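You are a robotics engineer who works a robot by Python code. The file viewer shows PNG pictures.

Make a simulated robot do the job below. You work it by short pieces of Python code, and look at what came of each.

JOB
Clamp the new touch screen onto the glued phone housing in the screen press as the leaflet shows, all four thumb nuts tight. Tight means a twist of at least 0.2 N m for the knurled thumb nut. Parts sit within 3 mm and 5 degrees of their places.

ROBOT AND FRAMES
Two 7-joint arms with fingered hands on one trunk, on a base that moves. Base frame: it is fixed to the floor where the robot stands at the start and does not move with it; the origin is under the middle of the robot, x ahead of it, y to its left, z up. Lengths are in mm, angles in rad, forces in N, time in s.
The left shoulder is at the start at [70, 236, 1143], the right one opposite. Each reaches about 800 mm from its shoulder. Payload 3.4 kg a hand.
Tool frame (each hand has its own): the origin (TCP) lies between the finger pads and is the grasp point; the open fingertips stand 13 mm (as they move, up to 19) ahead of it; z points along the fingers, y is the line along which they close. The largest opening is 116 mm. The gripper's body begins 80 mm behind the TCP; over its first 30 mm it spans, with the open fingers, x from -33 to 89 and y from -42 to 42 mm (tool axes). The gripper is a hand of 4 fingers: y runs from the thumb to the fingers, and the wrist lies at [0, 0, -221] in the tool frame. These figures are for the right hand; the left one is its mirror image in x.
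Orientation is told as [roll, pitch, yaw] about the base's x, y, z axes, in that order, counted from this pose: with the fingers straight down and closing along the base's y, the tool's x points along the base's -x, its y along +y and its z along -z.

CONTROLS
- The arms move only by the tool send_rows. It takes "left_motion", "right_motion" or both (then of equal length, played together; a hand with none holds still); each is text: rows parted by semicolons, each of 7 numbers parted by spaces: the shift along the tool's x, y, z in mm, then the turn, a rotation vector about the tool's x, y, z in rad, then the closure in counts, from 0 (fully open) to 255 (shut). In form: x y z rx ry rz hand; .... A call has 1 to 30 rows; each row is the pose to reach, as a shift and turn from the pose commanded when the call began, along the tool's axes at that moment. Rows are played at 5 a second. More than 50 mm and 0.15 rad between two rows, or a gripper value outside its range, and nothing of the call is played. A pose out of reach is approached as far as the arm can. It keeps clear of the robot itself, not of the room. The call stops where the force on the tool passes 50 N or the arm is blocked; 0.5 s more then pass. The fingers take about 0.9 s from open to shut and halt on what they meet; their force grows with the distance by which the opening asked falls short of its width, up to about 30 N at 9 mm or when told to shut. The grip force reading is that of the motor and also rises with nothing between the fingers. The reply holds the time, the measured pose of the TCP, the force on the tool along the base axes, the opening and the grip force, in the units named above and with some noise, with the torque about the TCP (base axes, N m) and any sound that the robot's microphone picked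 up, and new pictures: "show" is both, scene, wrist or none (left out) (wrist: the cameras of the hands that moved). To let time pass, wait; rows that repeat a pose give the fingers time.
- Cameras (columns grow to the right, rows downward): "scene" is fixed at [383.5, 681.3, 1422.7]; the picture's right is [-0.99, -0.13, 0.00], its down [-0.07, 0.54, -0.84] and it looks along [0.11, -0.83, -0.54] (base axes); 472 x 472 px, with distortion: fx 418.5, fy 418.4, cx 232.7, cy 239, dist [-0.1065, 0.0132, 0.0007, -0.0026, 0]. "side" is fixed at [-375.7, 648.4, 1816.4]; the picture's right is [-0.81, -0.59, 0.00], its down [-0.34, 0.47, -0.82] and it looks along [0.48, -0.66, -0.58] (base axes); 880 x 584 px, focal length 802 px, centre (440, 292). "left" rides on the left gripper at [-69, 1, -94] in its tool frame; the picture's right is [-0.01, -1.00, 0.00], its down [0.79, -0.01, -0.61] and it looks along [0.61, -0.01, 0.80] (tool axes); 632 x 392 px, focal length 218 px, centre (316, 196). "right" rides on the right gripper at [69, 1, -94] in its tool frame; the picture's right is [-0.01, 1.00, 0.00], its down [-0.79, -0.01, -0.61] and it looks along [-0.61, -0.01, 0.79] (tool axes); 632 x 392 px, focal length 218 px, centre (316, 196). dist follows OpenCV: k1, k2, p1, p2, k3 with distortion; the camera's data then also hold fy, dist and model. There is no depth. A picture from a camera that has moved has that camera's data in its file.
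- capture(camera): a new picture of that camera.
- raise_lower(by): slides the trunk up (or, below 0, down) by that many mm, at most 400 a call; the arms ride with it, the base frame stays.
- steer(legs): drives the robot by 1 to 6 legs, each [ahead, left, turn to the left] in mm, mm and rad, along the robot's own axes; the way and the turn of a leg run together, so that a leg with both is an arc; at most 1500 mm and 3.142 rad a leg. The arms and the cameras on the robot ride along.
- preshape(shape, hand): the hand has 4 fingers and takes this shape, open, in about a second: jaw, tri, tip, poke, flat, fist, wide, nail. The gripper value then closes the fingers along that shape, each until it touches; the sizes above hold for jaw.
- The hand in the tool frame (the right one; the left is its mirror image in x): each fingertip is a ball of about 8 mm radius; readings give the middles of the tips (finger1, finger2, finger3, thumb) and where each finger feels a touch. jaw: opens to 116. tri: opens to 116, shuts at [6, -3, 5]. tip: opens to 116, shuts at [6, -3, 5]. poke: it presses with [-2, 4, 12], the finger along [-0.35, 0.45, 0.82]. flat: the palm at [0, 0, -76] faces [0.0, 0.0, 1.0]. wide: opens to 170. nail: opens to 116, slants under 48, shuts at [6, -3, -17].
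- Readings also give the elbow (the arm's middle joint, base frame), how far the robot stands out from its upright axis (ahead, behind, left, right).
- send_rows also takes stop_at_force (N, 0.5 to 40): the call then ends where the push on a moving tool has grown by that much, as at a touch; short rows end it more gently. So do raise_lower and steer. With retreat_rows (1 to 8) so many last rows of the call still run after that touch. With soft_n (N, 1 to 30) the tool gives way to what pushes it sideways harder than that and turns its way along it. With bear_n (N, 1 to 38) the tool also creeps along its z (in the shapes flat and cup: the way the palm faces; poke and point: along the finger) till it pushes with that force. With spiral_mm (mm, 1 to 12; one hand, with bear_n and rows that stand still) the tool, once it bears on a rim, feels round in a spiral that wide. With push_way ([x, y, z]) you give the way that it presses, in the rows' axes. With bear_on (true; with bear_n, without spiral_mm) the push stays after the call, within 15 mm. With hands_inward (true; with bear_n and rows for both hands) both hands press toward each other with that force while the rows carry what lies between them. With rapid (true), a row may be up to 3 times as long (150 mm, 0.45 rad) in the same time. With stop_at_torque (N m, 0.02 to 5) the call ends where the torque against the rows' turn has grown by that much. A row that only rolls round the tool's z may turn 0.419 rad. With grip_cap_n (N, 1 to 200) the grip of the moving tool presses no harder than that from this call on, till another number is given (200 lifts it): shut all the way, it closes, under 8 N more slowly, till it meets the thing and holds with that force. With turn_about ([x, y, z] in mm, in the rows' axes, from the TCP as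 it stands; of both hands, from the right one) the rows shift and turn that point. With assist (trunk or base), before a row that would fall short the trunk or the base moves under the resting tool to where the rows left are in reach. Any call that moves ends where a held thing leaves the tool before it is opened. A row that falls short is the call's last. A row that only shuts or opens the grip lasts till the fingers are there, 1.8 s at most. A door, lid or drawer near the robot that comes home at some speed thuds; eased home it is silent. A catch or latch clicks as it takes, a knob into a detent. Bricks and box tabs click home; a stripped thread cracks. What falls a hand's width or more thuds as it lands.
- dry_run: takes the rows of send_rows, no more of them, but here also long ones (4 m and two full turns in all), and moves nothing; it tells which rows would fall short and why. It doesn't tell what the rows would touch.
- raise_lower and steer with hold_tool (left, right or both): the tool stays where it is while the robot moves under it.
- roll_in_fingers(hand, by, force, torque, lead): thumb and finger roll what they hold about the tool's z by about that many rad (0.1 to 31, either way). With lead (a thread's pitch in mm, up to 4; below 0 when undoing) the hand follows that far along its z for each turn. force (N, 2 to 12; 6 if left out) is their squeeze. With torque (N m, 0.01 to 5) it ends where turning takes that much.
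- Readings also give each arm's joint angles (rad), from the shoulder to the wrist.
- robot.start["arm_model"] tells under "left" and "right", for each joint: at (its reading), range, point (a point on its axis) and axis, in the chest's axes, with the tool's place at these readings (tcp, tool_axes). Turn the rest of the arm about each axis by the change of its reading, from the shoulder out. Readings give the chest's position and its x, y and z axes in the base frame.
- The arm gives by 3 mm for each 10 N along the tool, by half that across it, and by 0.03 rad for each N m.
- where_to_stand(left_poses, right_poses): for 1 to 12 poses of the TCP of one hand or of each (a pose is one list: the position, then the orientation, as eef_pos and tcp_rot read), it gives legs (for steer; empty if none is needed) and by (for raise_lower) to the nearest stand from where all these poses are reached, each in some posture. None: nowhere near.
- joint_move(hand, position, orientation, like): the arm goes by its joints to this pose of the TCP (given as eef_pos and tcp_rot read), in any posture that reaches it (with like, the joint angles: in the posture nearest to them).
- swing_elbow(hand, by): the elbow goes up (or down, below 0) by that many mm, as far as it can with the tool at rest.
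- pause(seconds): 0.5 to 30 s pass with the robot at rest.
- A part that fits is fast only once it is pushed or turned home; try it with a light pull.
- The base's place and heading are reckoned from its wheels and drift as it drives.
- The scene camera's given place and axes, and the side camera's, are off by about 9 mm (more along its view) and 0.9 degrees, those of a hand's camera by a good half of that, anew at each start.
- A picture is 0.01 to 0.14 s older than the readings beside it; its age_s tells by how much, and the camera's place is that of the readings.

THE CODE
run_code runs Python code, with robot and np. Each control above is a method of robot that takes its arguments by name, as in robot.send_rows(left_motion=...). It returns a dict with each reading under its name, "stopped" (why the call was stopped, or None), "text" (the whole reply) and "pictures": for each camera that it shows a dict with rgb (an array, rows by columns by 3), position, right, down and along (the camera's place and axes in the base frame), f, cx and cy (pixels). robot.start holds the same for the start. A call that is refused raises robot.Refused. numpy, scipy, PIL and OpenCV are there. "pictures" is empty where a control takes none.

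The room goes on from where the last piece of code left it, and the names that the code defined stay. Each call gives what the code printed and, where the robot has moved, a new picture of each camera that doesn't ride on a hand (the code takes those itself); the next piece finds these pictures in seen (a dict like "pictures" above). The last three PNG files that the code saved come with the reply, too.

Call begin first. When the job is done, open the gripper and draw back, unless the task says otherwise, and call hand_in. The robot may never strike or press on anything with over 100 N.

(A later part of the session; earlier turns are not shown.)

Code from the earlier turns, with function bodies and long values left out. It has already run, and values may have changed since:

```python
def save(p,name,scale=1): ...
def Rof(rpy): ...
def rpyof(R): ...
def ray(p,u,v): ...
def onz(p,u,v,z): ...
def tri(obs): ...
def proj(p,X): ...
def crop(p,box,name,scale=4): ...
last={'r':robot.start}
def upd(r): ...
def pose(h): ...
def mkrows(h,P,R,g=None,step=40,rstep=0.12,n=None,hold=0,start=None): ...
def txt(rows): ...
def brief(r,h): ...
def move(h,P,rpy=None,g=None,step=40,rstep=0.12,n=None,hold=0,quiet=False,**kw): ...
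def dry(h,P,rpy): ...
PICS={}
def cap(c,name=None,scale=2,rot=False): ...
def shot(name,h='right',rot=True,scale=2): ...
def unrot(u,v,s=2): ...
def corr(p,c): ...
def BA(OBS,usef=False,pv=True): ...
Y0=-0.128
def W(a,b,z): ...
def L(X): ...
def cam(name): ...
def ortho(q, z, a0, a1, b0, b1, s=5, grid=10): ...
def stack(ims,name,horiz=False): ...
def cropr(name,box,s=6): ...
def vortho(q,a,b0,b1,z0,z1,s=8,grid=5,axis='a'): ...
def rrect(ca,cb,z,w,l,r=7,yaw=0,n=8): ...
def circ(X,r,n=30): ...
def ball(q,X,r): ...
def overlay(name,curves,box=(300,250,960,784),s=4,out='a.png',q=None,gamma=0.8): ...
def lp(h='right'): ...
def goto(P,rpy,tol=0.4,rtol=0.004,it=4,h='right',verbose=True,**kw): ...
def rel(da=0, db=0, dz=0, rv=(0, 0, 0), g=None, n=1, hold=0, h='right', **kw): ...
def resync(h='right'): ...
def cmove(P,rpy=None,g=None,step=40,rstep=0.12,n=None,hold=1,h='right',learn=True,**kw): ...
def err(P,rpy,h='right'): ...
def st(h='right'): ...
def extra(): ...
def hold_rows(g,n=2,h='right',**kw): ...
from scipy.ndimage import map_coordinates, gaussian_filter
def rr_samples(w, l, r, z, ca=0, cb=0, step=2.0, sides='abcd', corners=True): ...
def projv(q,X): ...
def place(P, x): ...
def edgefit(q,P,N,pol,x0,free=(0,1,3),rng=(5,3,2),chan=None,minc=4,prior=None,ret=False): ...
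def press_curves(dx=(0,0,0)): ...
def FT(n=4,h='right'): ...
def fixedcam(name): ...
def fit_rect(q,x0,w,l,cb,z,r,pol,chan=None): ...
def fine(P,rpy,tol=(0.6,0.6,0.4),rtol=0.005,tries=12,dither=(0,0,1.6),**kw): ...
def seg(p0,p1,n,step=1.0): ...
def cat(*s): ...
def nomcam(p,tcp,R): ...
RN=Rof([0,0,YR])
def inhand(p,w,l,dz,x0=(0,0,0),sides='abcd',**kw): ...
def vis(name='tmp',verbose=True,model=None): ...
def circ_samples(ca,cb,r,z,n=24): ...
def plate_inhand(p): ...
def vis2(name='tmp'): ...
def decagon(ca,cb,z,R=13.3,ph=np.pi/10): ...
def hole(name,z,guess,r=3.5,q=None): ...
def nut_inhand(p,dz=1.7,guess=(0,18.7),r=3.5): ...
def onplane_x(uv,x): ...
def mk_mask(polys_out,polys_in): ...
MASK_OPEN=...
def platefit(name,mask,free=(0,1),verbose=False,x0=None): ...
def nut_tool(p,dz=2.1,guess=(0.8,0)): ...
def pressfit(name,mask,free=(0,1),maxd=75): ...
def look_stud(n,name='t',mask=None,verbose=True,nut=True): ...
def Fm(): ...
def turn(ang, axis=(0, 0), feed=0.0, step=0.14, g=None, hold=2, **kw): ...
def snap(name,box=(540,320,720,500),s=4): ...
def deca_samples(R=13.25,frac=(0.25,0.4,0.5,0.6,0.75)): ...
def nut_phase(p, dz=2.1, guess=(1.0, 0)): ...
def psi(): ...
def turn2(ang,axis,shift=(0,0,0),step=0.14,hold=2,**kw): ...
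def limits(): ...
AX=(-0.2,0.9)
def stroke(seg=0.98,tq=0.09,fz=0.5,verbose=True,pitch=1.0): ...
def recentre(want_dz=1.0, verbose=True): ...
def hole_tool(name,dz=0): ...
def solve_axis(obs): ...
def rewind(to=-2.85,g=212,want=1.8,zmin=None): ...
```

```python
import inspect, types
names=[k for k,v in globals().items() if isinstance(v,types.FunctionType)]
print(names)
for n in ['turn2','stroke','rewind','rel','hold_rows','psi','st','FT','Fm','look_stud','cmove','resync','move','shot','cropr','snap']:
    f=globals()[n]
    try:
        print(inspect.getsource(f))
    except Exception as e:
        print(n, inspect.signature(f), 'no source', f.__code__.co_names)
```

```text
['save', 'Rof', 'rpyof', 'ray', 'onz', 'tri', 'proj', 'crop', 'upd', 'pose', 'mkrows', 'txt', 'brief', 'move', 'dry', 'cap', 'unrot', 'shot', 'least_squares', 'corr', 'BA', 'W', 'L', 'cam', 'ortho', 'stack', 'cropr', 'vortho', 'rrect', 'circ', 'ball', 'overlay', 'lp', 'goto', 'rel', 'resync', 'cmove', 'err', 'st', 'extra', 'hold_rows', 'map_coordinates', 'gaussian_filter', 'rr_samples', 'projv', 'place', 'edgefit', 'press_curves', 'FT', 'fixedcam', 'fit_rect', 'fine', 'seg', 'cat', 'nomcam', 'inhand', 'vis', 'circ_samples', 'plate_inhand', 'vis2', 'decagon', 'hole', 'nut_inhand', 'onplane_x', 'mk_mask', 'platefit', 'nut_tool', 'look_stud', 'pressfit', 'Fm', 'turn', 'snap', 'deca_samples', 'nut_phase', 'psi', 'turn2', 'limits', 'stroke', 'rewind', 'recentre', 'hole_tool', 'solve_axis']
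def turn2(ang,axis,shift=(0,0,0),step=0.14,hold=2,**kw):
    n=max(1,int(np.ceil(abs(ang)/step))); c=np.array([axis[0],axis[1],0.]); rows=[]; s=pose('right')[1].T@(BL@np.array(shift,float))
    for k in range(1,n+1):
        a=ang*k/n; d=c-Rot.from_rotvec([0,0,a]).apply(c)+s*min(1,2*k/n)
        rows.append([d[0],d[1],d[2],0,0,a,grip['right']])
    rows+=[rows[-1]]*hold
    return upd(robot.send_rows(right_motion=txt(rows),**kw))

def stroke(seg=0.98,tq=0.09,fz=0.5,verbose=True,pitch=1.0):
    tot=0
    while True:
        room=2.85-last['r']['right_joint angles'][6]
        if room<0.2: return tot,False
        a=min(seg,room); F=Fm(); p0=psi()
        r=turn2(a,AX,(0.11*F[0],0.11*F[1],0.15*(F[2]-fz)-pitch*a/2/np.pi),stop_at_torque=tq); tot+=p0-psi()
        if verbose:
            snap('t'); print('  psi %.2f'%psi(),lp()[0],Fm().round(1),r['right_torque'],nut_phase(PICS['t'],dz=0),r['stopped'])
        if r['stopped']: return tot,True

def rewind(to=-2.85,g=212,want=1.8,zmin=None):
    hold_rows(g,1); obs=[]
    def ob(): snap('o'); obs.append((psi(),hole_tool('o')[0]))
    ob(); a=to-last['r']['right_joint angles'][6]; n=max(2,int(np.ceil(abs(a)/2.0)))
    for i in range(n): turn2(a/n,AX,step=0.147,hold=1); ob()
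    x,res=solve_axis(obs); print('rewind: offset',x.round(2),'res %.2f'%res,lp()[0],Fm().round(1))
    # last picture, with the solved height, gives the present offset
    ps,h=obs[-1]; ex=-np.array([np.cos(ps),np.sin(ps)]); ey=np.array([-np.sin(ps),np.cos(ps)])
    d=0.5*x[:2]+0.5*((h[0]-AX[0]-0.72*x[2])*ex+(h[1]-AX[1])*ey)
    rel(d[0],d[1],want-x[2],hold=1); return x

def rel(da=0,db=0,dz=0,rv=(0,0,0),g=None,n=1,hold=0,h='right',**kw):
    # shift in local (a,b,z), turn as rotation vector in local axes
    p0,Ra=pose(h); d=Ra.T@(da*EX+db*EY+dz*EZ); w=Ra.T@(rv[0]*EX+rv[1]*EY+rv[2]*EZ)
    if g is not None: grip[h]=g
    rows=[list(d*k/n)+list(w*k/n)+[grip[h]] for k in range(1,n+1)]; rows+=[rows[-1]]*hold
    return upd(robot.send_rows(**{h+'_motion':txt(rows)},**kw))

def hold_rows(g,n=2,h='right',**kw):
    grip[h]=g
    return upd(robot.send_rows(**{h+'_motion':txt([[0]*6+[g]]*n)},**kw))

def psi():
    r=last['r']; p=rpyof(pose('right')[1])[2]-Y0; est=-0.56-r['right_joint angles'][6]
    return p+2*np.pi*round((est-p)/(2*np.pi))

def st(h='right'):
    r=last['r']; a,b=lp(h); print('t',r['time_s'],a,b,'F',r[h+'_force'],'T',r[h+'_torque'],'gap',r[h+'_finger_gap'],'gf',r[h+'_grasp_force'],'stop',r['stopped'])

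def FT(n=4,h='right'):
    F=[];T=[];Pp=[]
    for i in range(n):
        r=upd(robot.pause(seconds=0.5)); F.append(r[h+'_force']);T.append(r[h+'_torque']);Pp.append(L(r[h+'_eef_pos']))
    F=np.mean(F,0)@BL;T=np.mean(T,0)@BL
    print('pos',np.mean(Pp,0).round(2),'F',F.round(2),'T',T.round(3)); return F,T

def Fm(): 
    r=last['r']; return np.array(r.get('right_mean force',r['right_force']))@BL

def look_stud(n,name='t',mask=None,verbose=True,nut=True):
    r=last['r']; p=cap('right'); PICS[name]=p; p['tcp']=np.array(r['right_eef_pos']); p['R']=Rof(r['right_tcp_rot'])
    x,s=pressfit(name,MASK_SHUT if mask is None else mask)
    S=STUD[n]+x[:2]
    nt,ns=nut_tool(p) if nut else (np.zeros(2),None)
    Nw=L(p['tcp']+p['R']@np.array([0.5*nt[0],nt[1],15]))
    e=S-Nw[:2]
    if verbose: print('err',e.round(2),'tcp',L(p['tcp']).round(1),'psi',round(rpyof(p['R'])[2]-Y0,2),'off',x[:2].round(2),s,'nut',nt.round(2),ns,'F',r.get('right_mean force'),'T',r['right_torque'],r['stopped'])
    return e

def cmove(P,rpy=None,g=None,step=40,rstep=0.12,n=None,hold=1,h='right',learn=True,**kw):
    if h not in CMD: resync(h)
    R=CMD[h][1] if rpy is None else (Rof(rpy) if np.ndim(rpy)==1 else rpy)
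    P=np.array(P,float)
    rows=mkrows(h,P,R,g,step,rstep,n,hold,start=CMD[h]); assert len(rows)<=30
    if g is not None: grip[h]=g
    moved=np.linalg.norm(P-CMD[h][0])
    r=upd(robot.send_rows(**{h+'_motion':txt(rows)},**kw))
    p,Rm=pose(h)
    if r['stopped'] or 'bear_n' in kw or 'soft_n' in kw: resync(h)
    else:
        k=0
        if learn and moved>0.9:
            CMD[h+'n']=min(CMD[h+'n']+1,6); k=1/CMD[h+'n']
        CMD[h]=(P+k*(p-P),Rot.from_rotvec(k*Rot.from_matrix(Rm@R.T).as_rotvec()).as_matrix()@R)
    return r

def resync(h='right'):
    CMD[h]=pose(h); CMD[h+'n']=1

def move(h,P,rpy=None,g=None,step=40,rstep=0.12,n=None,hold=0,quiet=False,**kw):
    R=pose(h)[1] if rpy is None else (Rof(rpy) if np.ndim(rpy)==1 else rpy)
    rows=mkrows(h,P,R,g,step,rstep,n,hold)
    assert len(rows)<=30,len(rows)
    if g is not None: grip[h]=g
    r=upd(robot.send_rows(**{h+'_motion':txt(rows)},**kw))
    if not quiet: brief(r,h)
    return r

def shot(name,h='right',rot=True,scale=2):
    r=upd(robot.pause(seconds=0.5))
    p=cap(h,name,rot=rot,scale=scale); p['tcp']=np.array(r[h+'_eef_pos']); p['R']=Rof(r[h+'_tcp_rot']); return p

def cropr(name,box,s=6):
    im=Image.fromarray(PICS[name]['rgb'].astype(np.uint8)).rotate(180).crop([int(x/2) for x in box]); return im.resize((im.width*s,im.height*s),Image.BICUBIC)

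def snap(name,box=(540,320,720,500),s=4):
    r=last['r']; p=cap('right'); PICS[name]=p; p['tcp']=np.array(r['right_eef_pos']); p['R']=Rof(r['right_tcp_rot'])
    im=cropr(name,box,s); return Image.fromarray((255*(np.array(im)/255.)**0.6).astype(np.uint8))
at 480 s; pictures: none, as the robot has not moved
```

```python
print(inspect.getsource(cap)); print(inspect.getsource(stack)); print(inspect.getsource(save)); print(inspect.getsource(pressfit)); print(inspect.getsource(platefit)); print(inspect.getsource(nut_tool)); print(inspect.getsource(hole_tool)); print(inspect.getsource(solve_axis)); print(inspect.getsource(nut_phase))
shot('l12','left'); shot('r12','right')
st(); print(last['r'].keys())
save(stack([cropr('l10',(570,360,750,480),8),cropr('l12',(570,360,750,480),8)]),'cmp.png')
```

```text
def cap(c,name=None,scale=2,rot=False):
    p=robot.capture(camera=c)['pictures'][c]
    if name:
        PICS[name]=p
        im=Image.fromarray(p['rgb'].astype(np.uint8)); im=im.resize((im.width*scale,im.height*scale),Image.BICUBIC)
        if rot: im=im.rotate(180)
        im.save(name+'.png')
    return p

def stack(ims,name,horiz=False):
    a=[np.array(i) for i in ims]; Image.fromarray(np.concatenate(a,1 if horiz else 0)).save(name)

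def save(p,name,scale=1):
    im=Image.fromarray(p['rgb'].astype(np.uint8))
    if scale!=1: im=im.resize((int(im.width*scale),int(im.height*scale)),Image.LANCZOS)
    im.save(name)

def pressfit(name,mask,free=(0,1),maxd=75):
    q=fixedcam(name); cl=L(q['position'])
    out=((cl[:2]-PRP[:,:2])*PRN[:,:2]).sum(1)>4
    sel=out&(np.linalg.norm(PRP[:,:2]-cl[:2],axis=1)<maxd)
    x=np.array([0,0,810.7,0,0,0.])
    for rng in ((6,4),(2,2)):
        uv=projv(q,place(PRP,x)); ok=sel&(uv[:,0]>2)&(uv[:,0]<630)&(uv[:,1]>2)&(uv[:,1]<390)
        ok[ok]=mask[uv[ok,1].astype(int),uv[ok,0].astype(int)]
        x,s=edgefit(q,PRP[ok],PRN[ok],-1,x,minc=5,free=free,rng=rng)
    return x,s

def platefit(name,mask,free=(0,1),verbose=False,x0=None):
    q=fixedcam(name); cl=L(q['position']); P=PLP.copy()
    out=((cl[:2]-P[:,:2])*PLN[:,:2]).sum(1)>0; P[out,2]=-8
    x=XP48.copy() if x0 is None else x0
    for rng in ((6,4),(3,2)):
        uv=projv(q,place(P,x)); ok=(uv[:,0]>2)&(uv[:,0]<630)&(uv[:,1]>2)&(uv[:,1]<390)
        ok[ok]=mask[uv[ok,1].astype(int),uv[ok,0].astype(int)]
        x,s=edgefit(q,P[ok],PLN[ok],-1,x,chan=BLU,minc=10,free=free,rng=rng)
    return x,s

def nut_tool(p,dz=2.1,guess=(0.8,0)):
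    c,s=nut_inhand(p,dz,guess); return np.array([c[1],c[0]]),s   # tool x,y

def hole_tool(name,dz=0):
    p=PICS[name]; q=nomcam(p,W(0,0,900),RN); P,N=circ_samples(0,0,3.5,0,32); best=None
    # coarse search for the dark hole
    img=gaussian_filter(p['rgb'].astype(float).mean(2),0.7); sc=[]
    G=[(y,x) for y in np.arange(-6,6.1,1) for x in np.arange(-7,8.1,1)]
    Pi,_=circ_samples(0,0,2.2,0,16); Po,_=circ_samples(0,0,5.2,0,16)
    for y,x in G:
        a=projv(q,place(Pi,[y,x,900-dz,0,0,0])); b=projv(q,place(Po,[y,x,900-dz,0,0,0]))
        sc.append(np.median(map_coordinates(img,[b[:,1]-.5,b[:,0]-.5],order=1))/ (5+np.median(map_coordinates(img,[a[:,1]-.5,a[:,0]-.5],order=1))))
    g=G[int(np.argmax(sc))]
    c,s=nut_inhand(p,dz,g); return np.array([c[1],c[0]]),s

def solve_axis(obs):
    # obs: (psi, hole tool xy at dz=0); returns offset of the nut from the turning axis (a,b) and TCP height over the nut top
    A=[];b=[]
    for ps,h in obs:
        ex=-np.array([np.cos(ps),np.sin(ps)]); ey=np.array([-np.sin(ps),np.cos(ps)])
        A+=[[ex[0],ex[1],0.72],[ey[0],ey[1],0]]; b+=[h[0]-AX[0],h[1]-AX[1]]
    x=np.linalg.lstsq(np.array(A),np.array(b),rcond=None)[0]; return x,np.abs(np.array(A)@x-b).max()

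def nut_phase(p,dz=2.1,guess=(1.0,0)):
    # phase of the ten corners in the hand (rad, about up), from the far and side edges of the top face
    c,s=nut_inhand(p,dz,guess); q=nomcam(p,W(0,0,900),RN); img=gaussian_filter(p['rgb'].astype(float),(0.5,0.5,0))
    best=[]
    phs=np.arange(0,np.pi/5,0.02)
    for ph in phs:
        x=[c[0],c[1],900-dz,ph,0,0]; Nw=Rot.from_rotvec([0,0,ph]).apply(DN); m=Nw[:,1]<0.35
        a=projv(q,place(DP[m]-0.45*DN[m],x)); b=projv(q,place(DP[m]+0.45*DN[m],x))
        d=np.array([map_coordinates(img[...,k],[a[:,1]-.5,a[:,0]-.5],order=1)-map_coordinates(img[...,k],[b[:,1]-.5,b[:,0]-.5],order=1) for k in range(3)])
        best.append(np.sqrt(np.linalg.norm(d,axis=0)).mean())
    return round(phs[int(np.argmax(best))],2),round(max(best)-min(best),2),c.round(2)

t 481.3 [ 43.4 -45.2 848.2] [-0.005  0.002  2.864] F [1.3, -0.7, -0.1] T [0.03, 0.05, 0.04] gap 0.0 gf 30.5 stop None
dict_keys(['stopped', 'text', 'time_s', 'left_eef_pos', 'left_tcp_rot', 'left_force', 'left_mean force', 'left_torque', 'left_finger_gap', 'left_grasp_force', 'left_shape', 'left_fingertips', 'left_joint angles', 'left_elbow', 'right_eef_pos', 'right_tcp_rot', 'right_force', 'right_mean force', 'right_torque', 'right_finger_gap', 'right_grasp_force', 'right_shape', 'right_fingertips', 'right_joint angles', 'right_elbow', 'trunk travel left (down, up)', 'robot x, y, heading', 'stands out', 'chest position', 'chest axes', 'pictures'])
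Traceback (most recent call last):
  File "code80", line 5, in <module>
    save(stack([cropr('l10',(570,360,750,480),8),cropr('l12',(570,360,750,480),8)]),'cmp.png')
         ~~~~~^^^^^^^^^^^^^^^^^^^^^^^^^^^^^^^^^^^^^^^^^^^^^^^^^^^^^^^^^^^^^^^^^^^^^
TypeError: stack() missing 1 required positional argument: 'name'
at 481 s; pictures: scene, side, l12.png, r12.png
```

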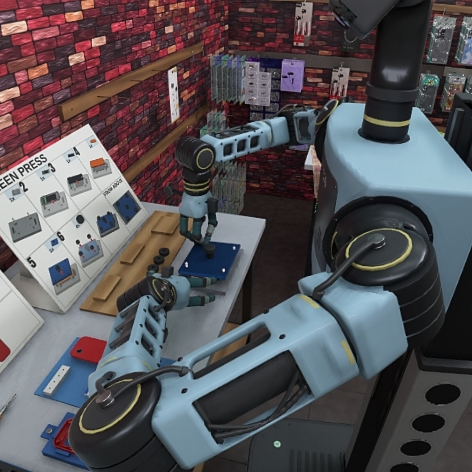

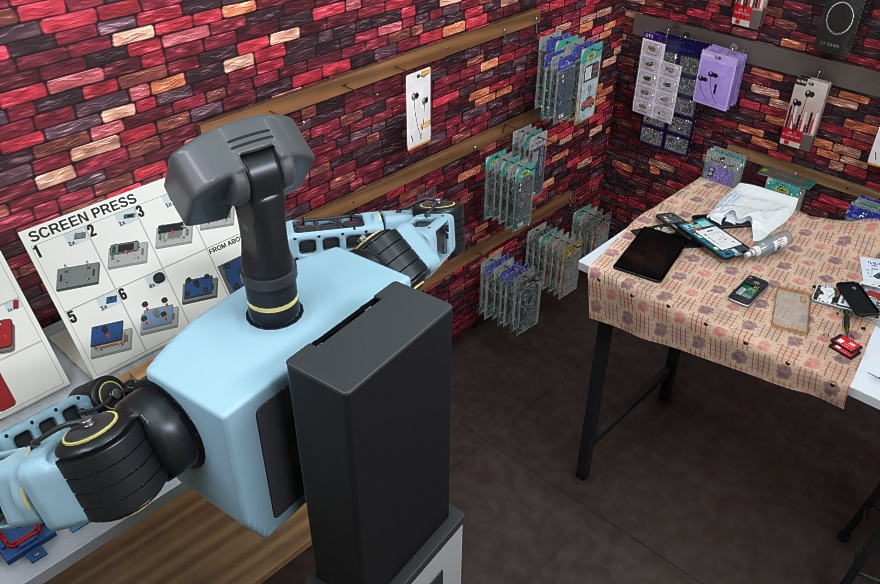

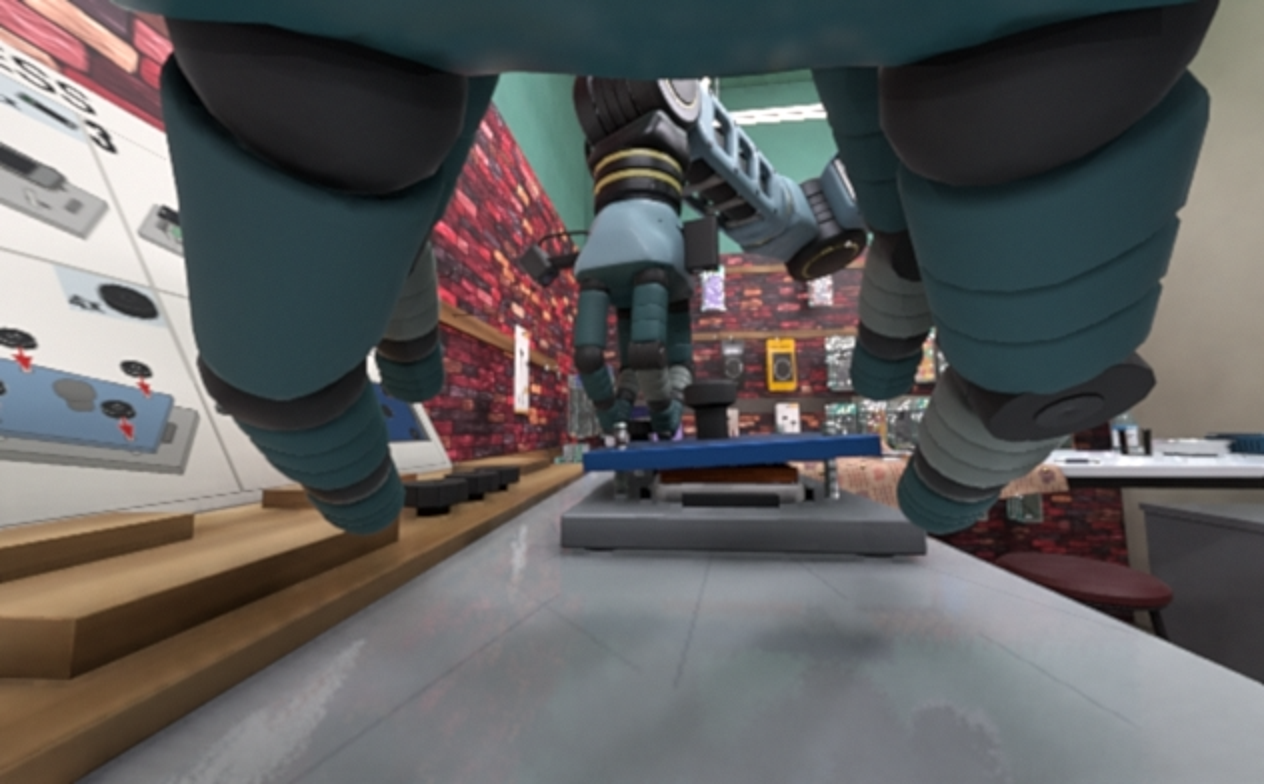

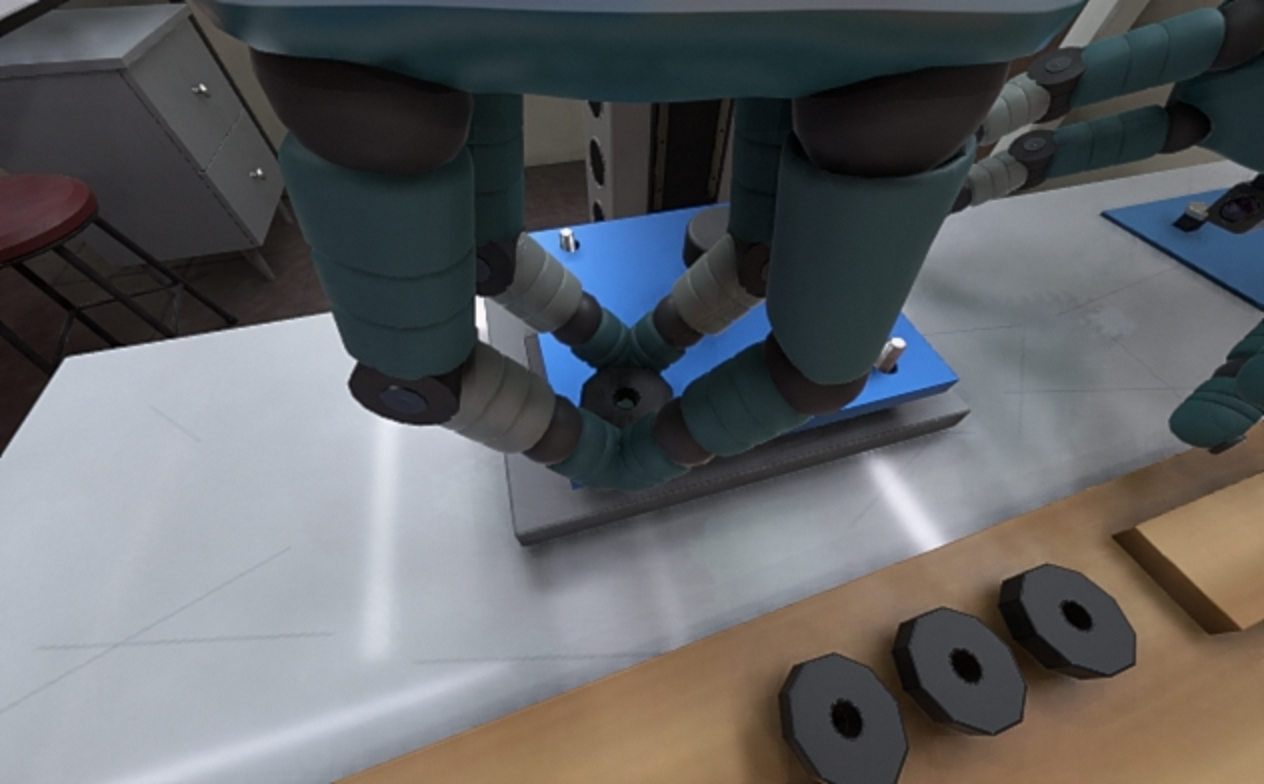

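```python
def unstroke(ang,fz=-0.3,pitch=1.0):
    F=Fm()
    r=turn2(-ang,AX,(0.11*F[0],0.11*F[1],0.15*(F[2]-fz)+pitch*ang/2/np.pi),stop_at_torque=0.25)
    snap('t'); print('  psi %.2f'%psi(),lp()[0],Fm().round(1),r['right_torque'],nut_phase(PICS['t'],dz=0),r['stopped'])
ims=[cropr('l10',(570,360,930,540),5),cropr('l12',(570,360,930,540),5)]
for i in range(3):
    unstroke(0.95)
PICS['la']=cap('left'); ims.append(cropr('la',(570,360,930,540),5))
stack(ims,'cmp.png')
```

```text
psi -2.47 [ 42.8 -45.3 848.8] [-0.  -0.6 -0.6] [0.01, 0.04, -0.03] (np.float64(0.2), np.float64(0.74), array([1.35, 1.82])) None
  psi -1.52 [ 42.3 -47.  850.5] [-0.3 -1.3  0.2] [-0.03, 0.02, -0.06] (np.float64(0.38), np.float64(0.66), array([ 0.89, -0.13])) None
  psi -0.57 [ 43.  -46.6 849. ] [ 1.7 -0.6  0.1] [0.03, 0.02, -0.04] (np.float64(0.56), np.float64(0.74), array([1.23, 2.28])) None
at 487 s; pictures: scene, side, cmp.png
```

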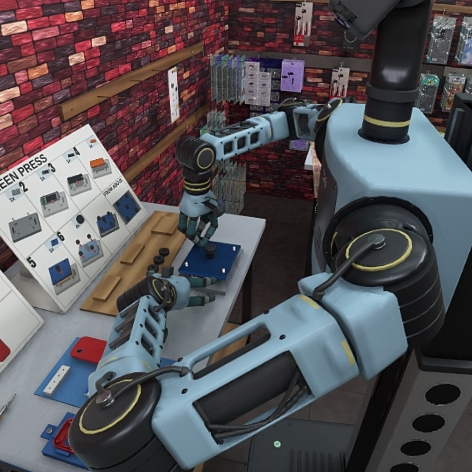

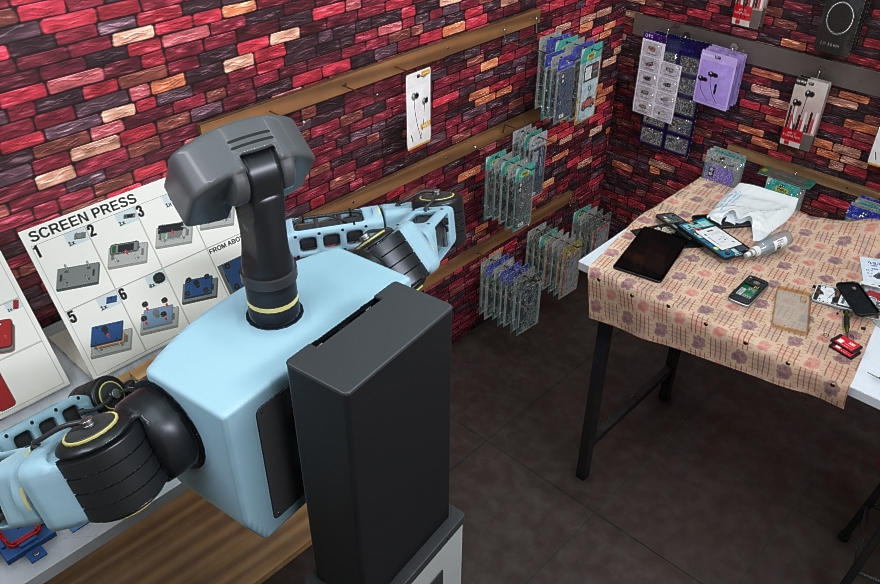

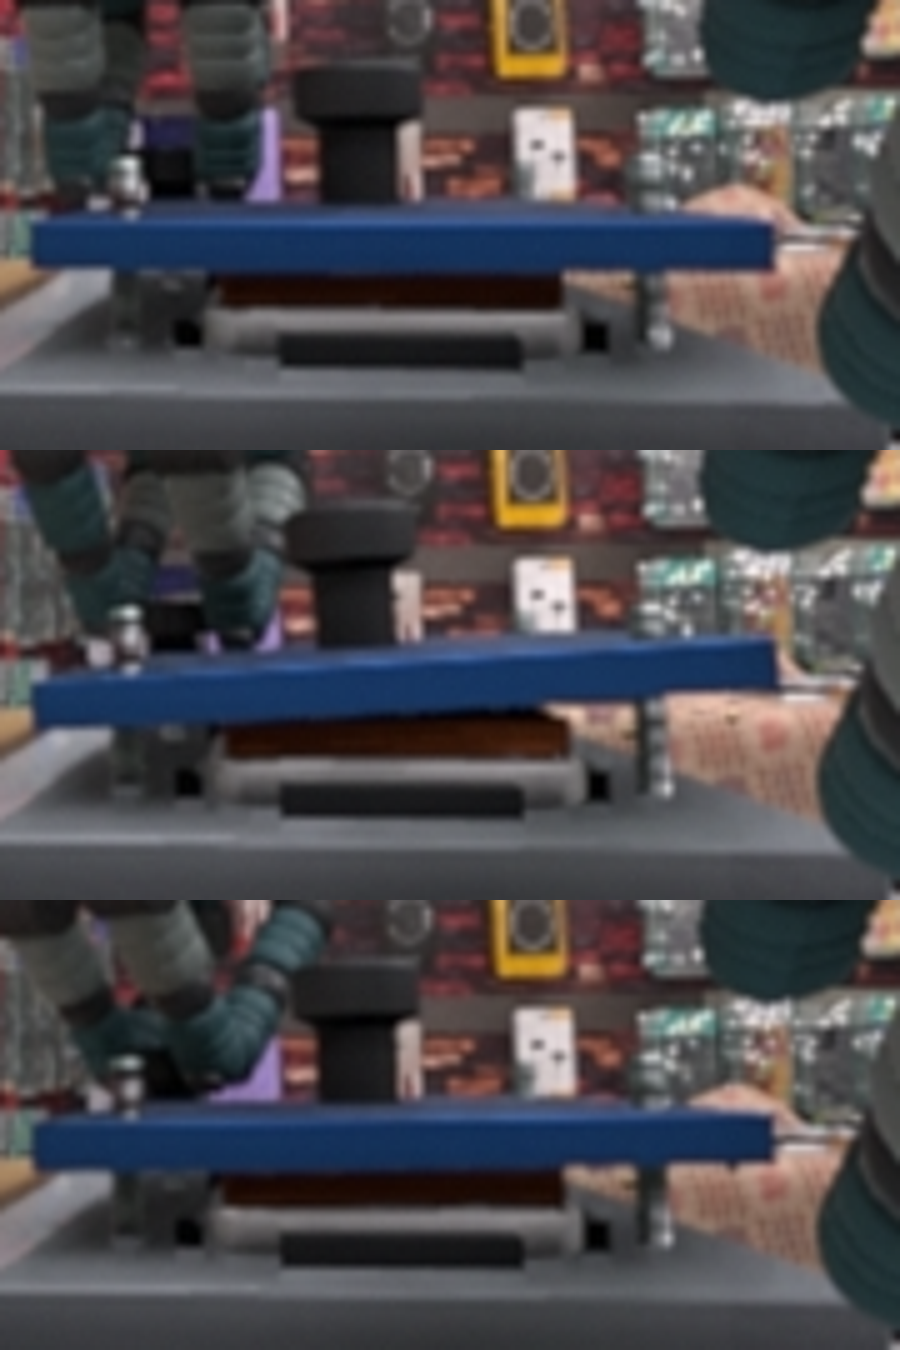

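```python
ims=[cropr('l10',(570,360,930,540),5)]
a0=snap('t0')
unstroke(0.6)
a1=snap('t1')
PICS['lb']=cap('left'); ims.append(cropr('lb',(570,360,930,540),5))
hold_rows(212,2); st()
rel(0,0,4,n=1,hold=1); st()
a2=snap('t2')
PICS['lc']=cap('left'); ims.append(cropr('lc',(570,360,930,540),5))
stack(ims,'cmp.png'); stack([a0,a1,a2],'r.png',True)
```

```text
psi 0.03 [ 43.9 -47.2 848.9] [ 1.7  0.1 -0.2] [0.05, -0.03, -0.04] (np.float64(0.58), np.float64(0.78), array([1.2, 2.2])) None
t 490.4 [ 43.4 -47.3 849.1] [ 0.    -0.005  0.028] F [-0.6, 0.1, 0.9] T [0.01, 0.0, 0.0] gap 19.6 gf 0.1 stop None
t 491.0 [ 43.2 -46.8 852.6] [ 0.    -0.005  0.028] F [-0.1, -0.7, -0.4] T [0.02, -0.02, 0.0] gap 19.0 gf 0.1 stop None
at 491 s; pictures: scene, side, cmp.png, r.png
```

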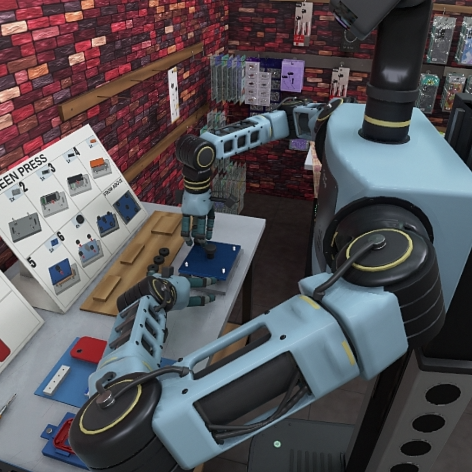

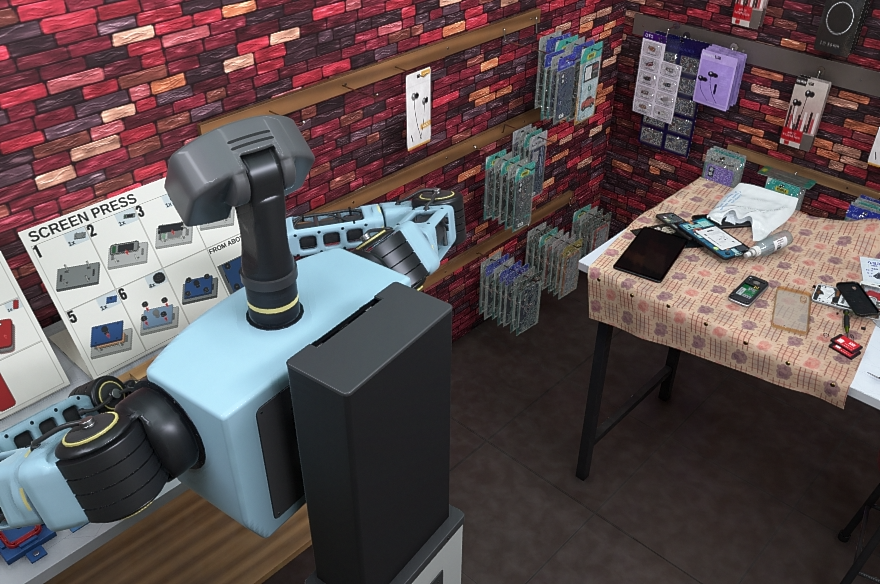

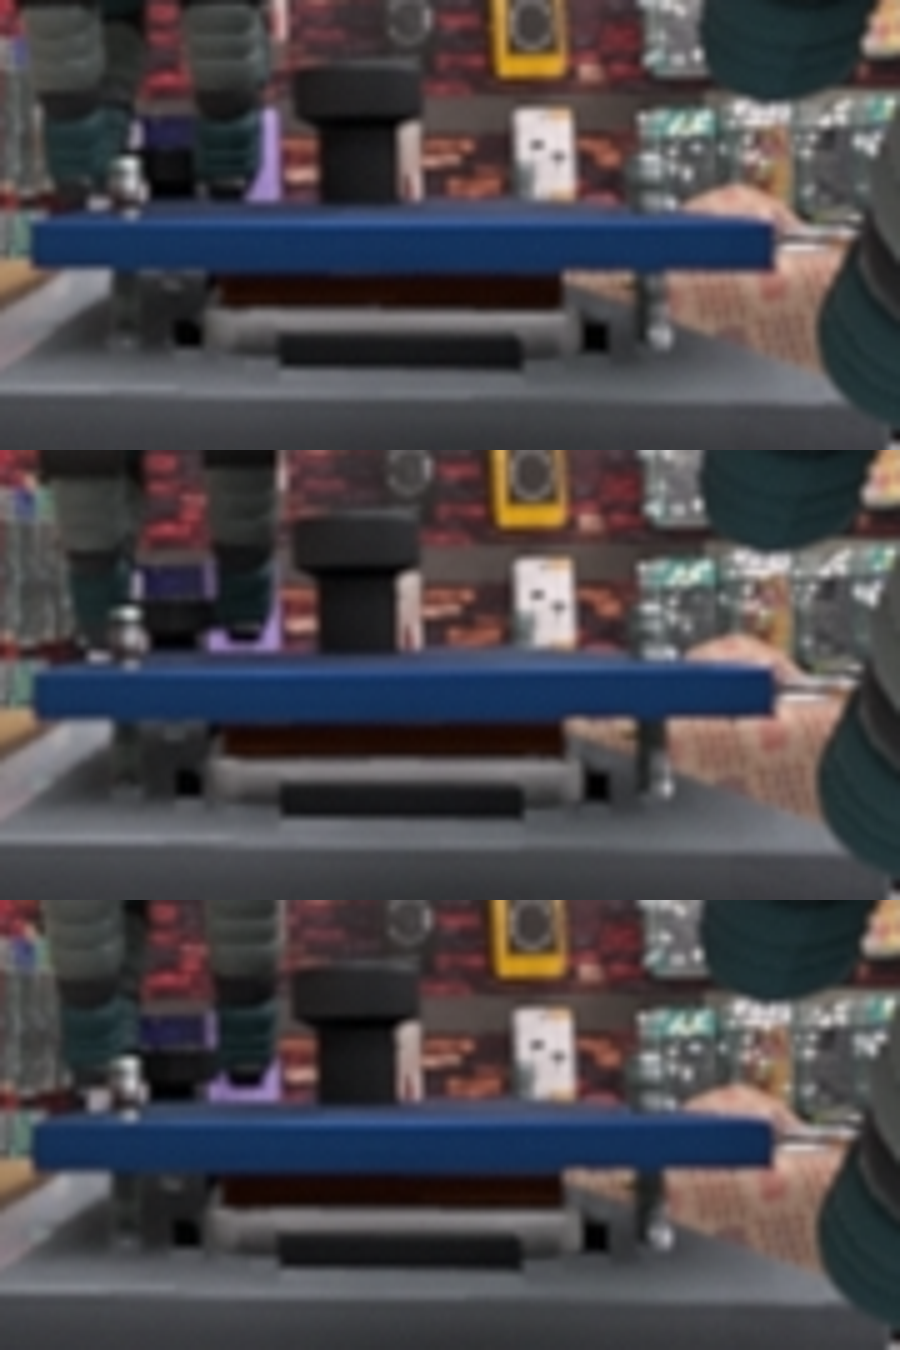

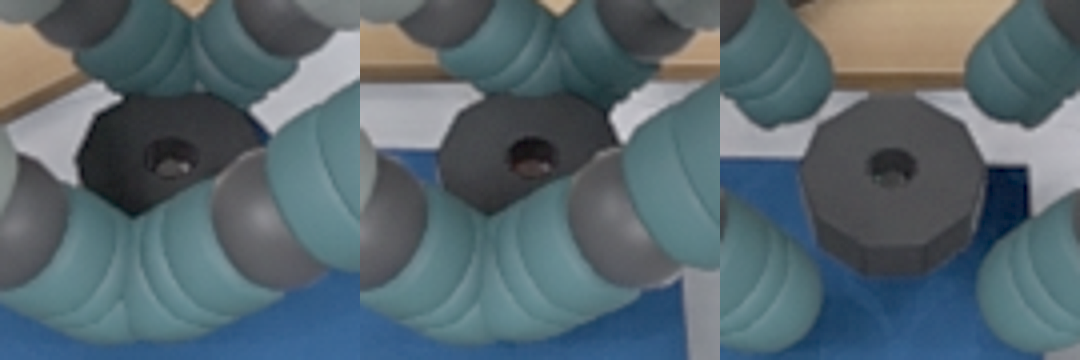

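```python
rel(0,0,22,n=2,hold=0)
resync(); cmove(W(127.3,-17.3,872),[0,0,Y0+0.03],g=212,step=25,hold=2); st()
p=shot('n20')
print(lp('left'))
```

```text
t 493.5 [127.3 -18.1 873.5] [0.003 0.    0.026] F [-0.7, 0.2, -0.7] T [-0.02, -0.01, -0.02] gap 19.0 gf 0.1 stop None
(array([ 23.7, 126.1, 846.1]), array([-0.006,  1.   ,  1.669]))
at 494 s; pictures: scene, side, n20.png
```

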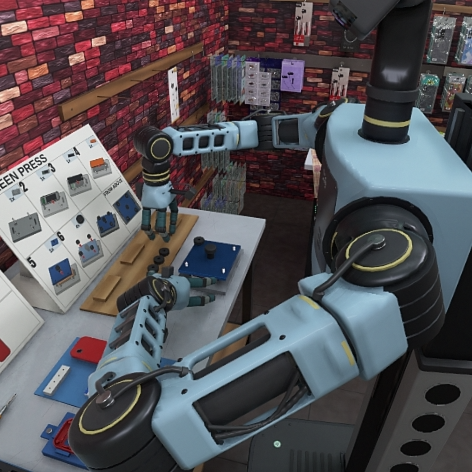

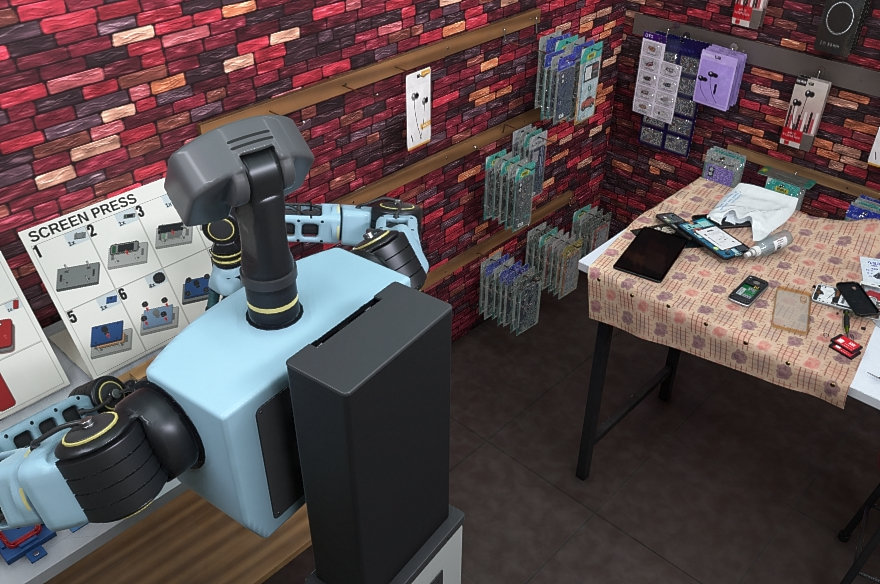

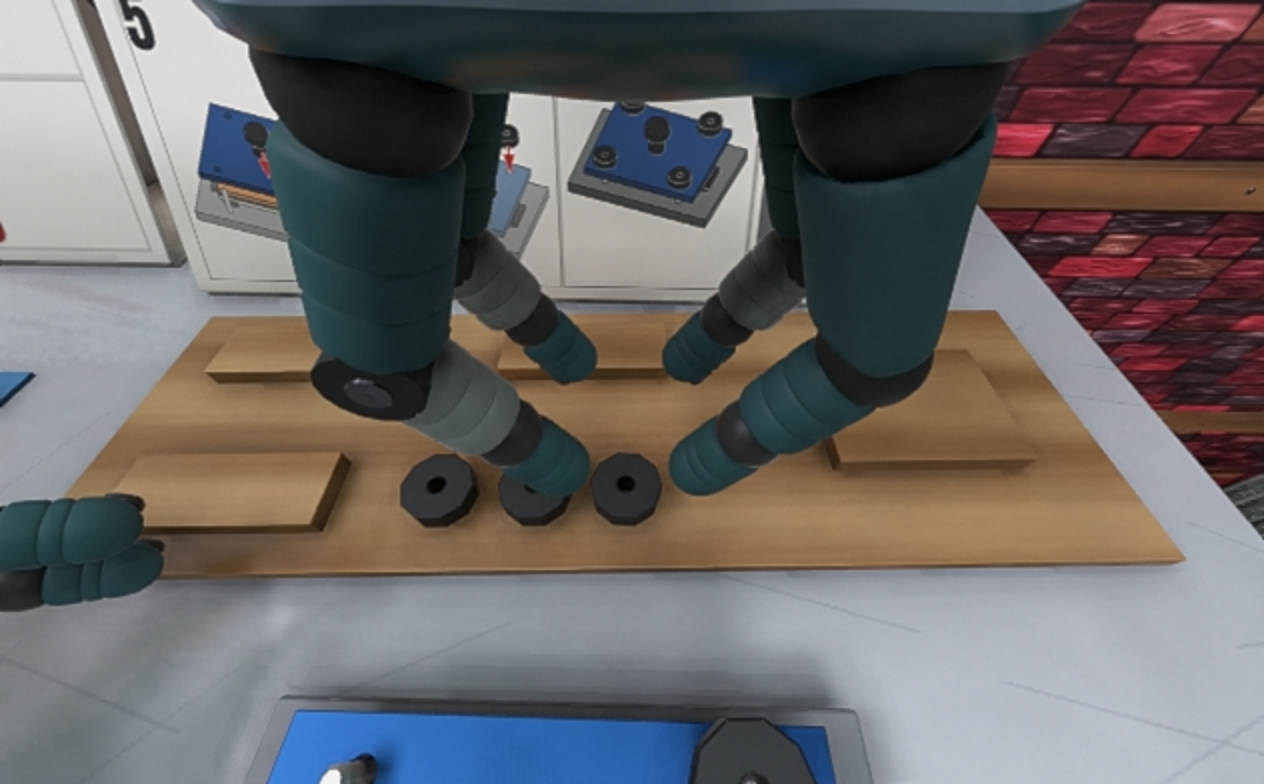

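```python
for g in [(127.3,-17.3),(125.5,52)]:
    print(hole('n20',818.7,g))
move('left',W(0,160,850),[0,1.0,Y0+np.pi/2+0.05],step=20,quiet=True); print(lp('left'))
n3,_=hole('n20',818.7,(127.3,-17.3))
resync(); cmove(W(n3[0]-0.2,n3[1]-0.9,842),[0,0,Y0+0.03],g=215,step=15,hold=2); st()
p=shot('n21'); n3b,s=hole('n21',818.7,n3); print(n3b,s)
shot('l20','left')
```

```text
(array([126.06723566, -16.42781637]), (32, 32, 0.3))
(array([124.21104289,  53.50934941]), (32, 32, 0.23))
(array([  1.1, 160. , 849.9]), array([-0.008,  0.999,  1.618]))
t 496.2 [125.4 -16.5 842.3] [0.004 0.004 0.036] F [0.1, -0.2, -0.2] T [0.0, -0.04, 0.02] gap 18.5 gf 0.0 stop None
[126.05273275 -15.66499436] (32, 32, 0.24)
at 497 s; pictures: scene, side, n21.png, l20.png
```

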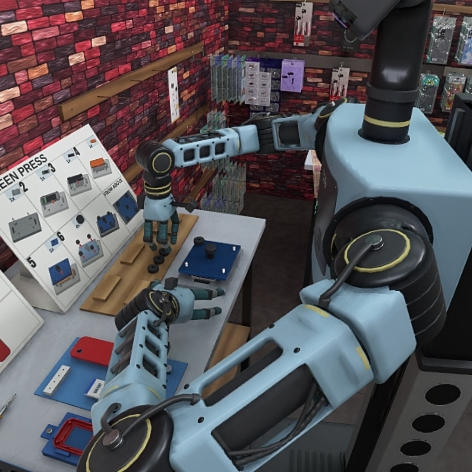

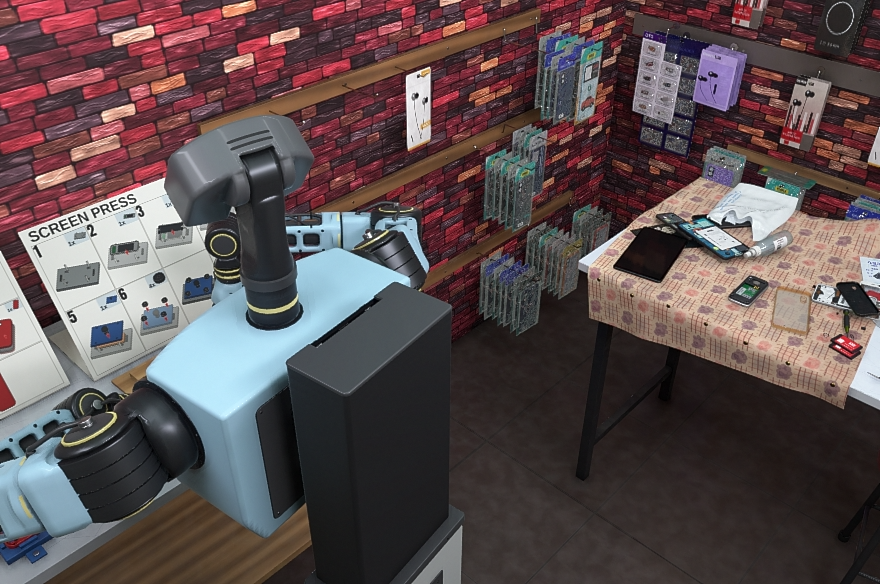

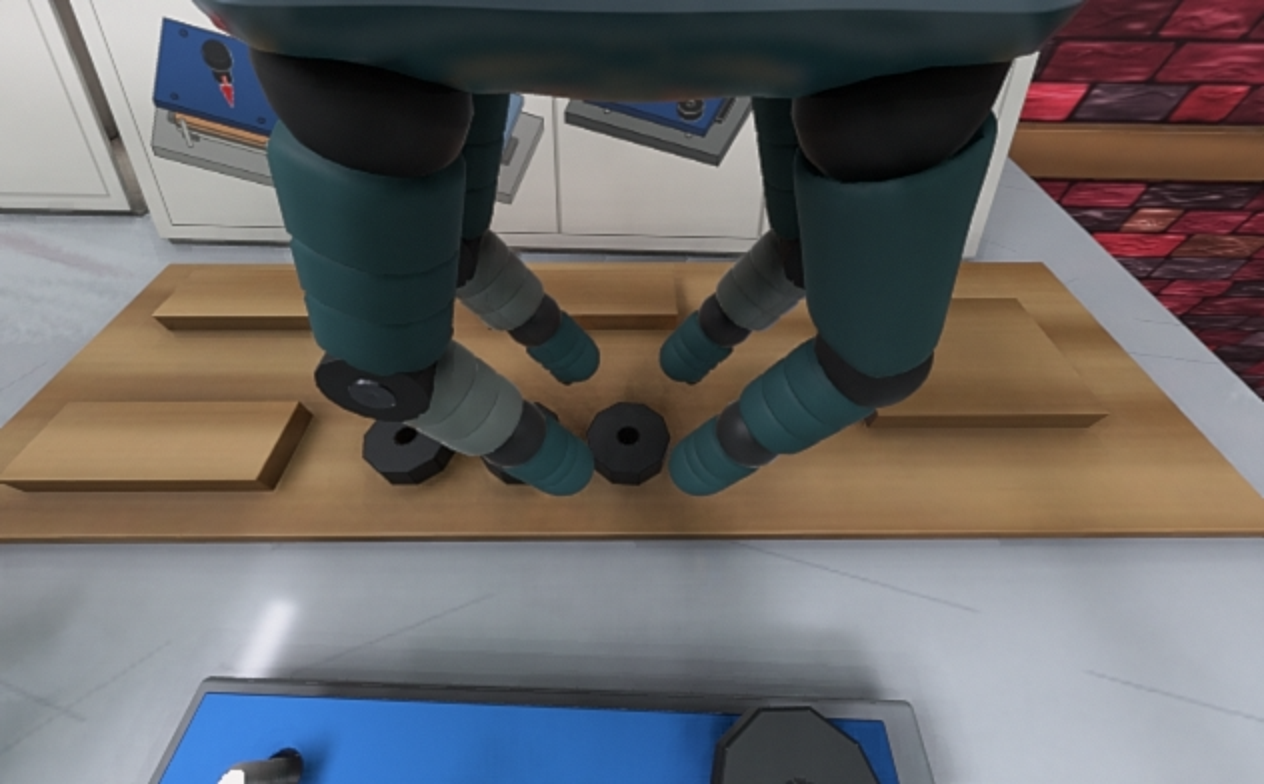

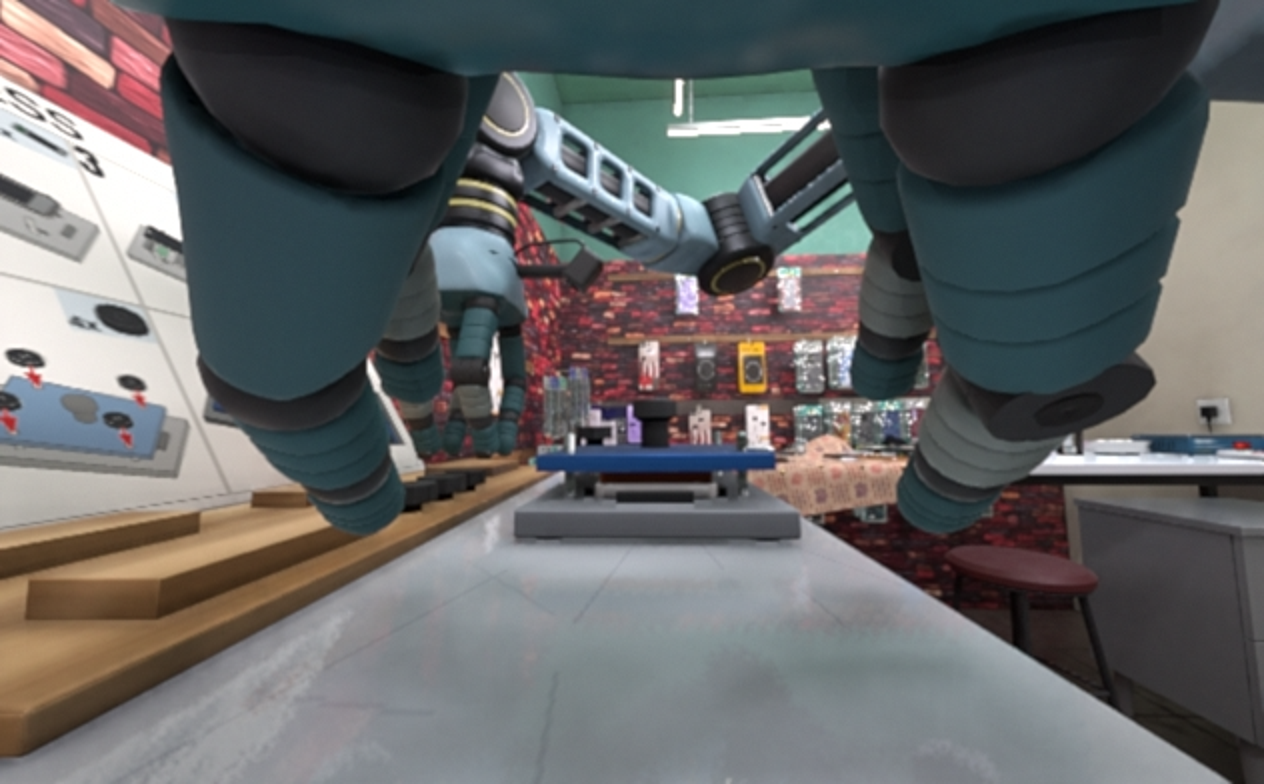

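```python
T=np.array([n3b[0]-0.2,n3b[1]-0.9])
cmove(W(T[0],T[1],829),[0,0,Y0+0.03],step=8,hold=1,stop_at_force=3); st()
a0=snap('o'); print(hole('o',818.7,n3b), hole_tool('o',dz=lp()[0][2]-818.7))
cmove(W(T[0],T[1],821.8),[0,0,Y0+0.03],step=4,hold=2,stop_at_force=3); st()
a1=snap('o'); print(hole('o',818.7,n3b), hole_tool('o',dz=3), Fm())
stack([a0,a1],'r.png',True)
```

```text
t 498.3 [125.5 -16.5 830.3] [0.004 0.004 0.036] F [-0.7, 0.2, 0.2] T [-0.03, -0.01, 0.03] gap 18.5 gf 0.0 stop None
(array([126.85173295, -16.2892376 ]), (32, 32, 0.3)) (array([-1.3648009 ,  0.12930836]), (32, 32, 0.29))
t 499.2 [125.3 -15.4 822.2] [-0.001 -0.003  0.029] F [-0.8, -0.2, 0.4] T [-0.01, 0.03, 0.0] gap 18.5 gf 0.1 stop None
(array([126.33534542, -14.99468397]), (32, 32, 0.34)) (array([-0.72044846,  0.41566292]), (32, 32, 0.4)) [ 0.21908183 -0.21378296 -0.45      ]
at 499 s; pictures: scene, side, r.png
```

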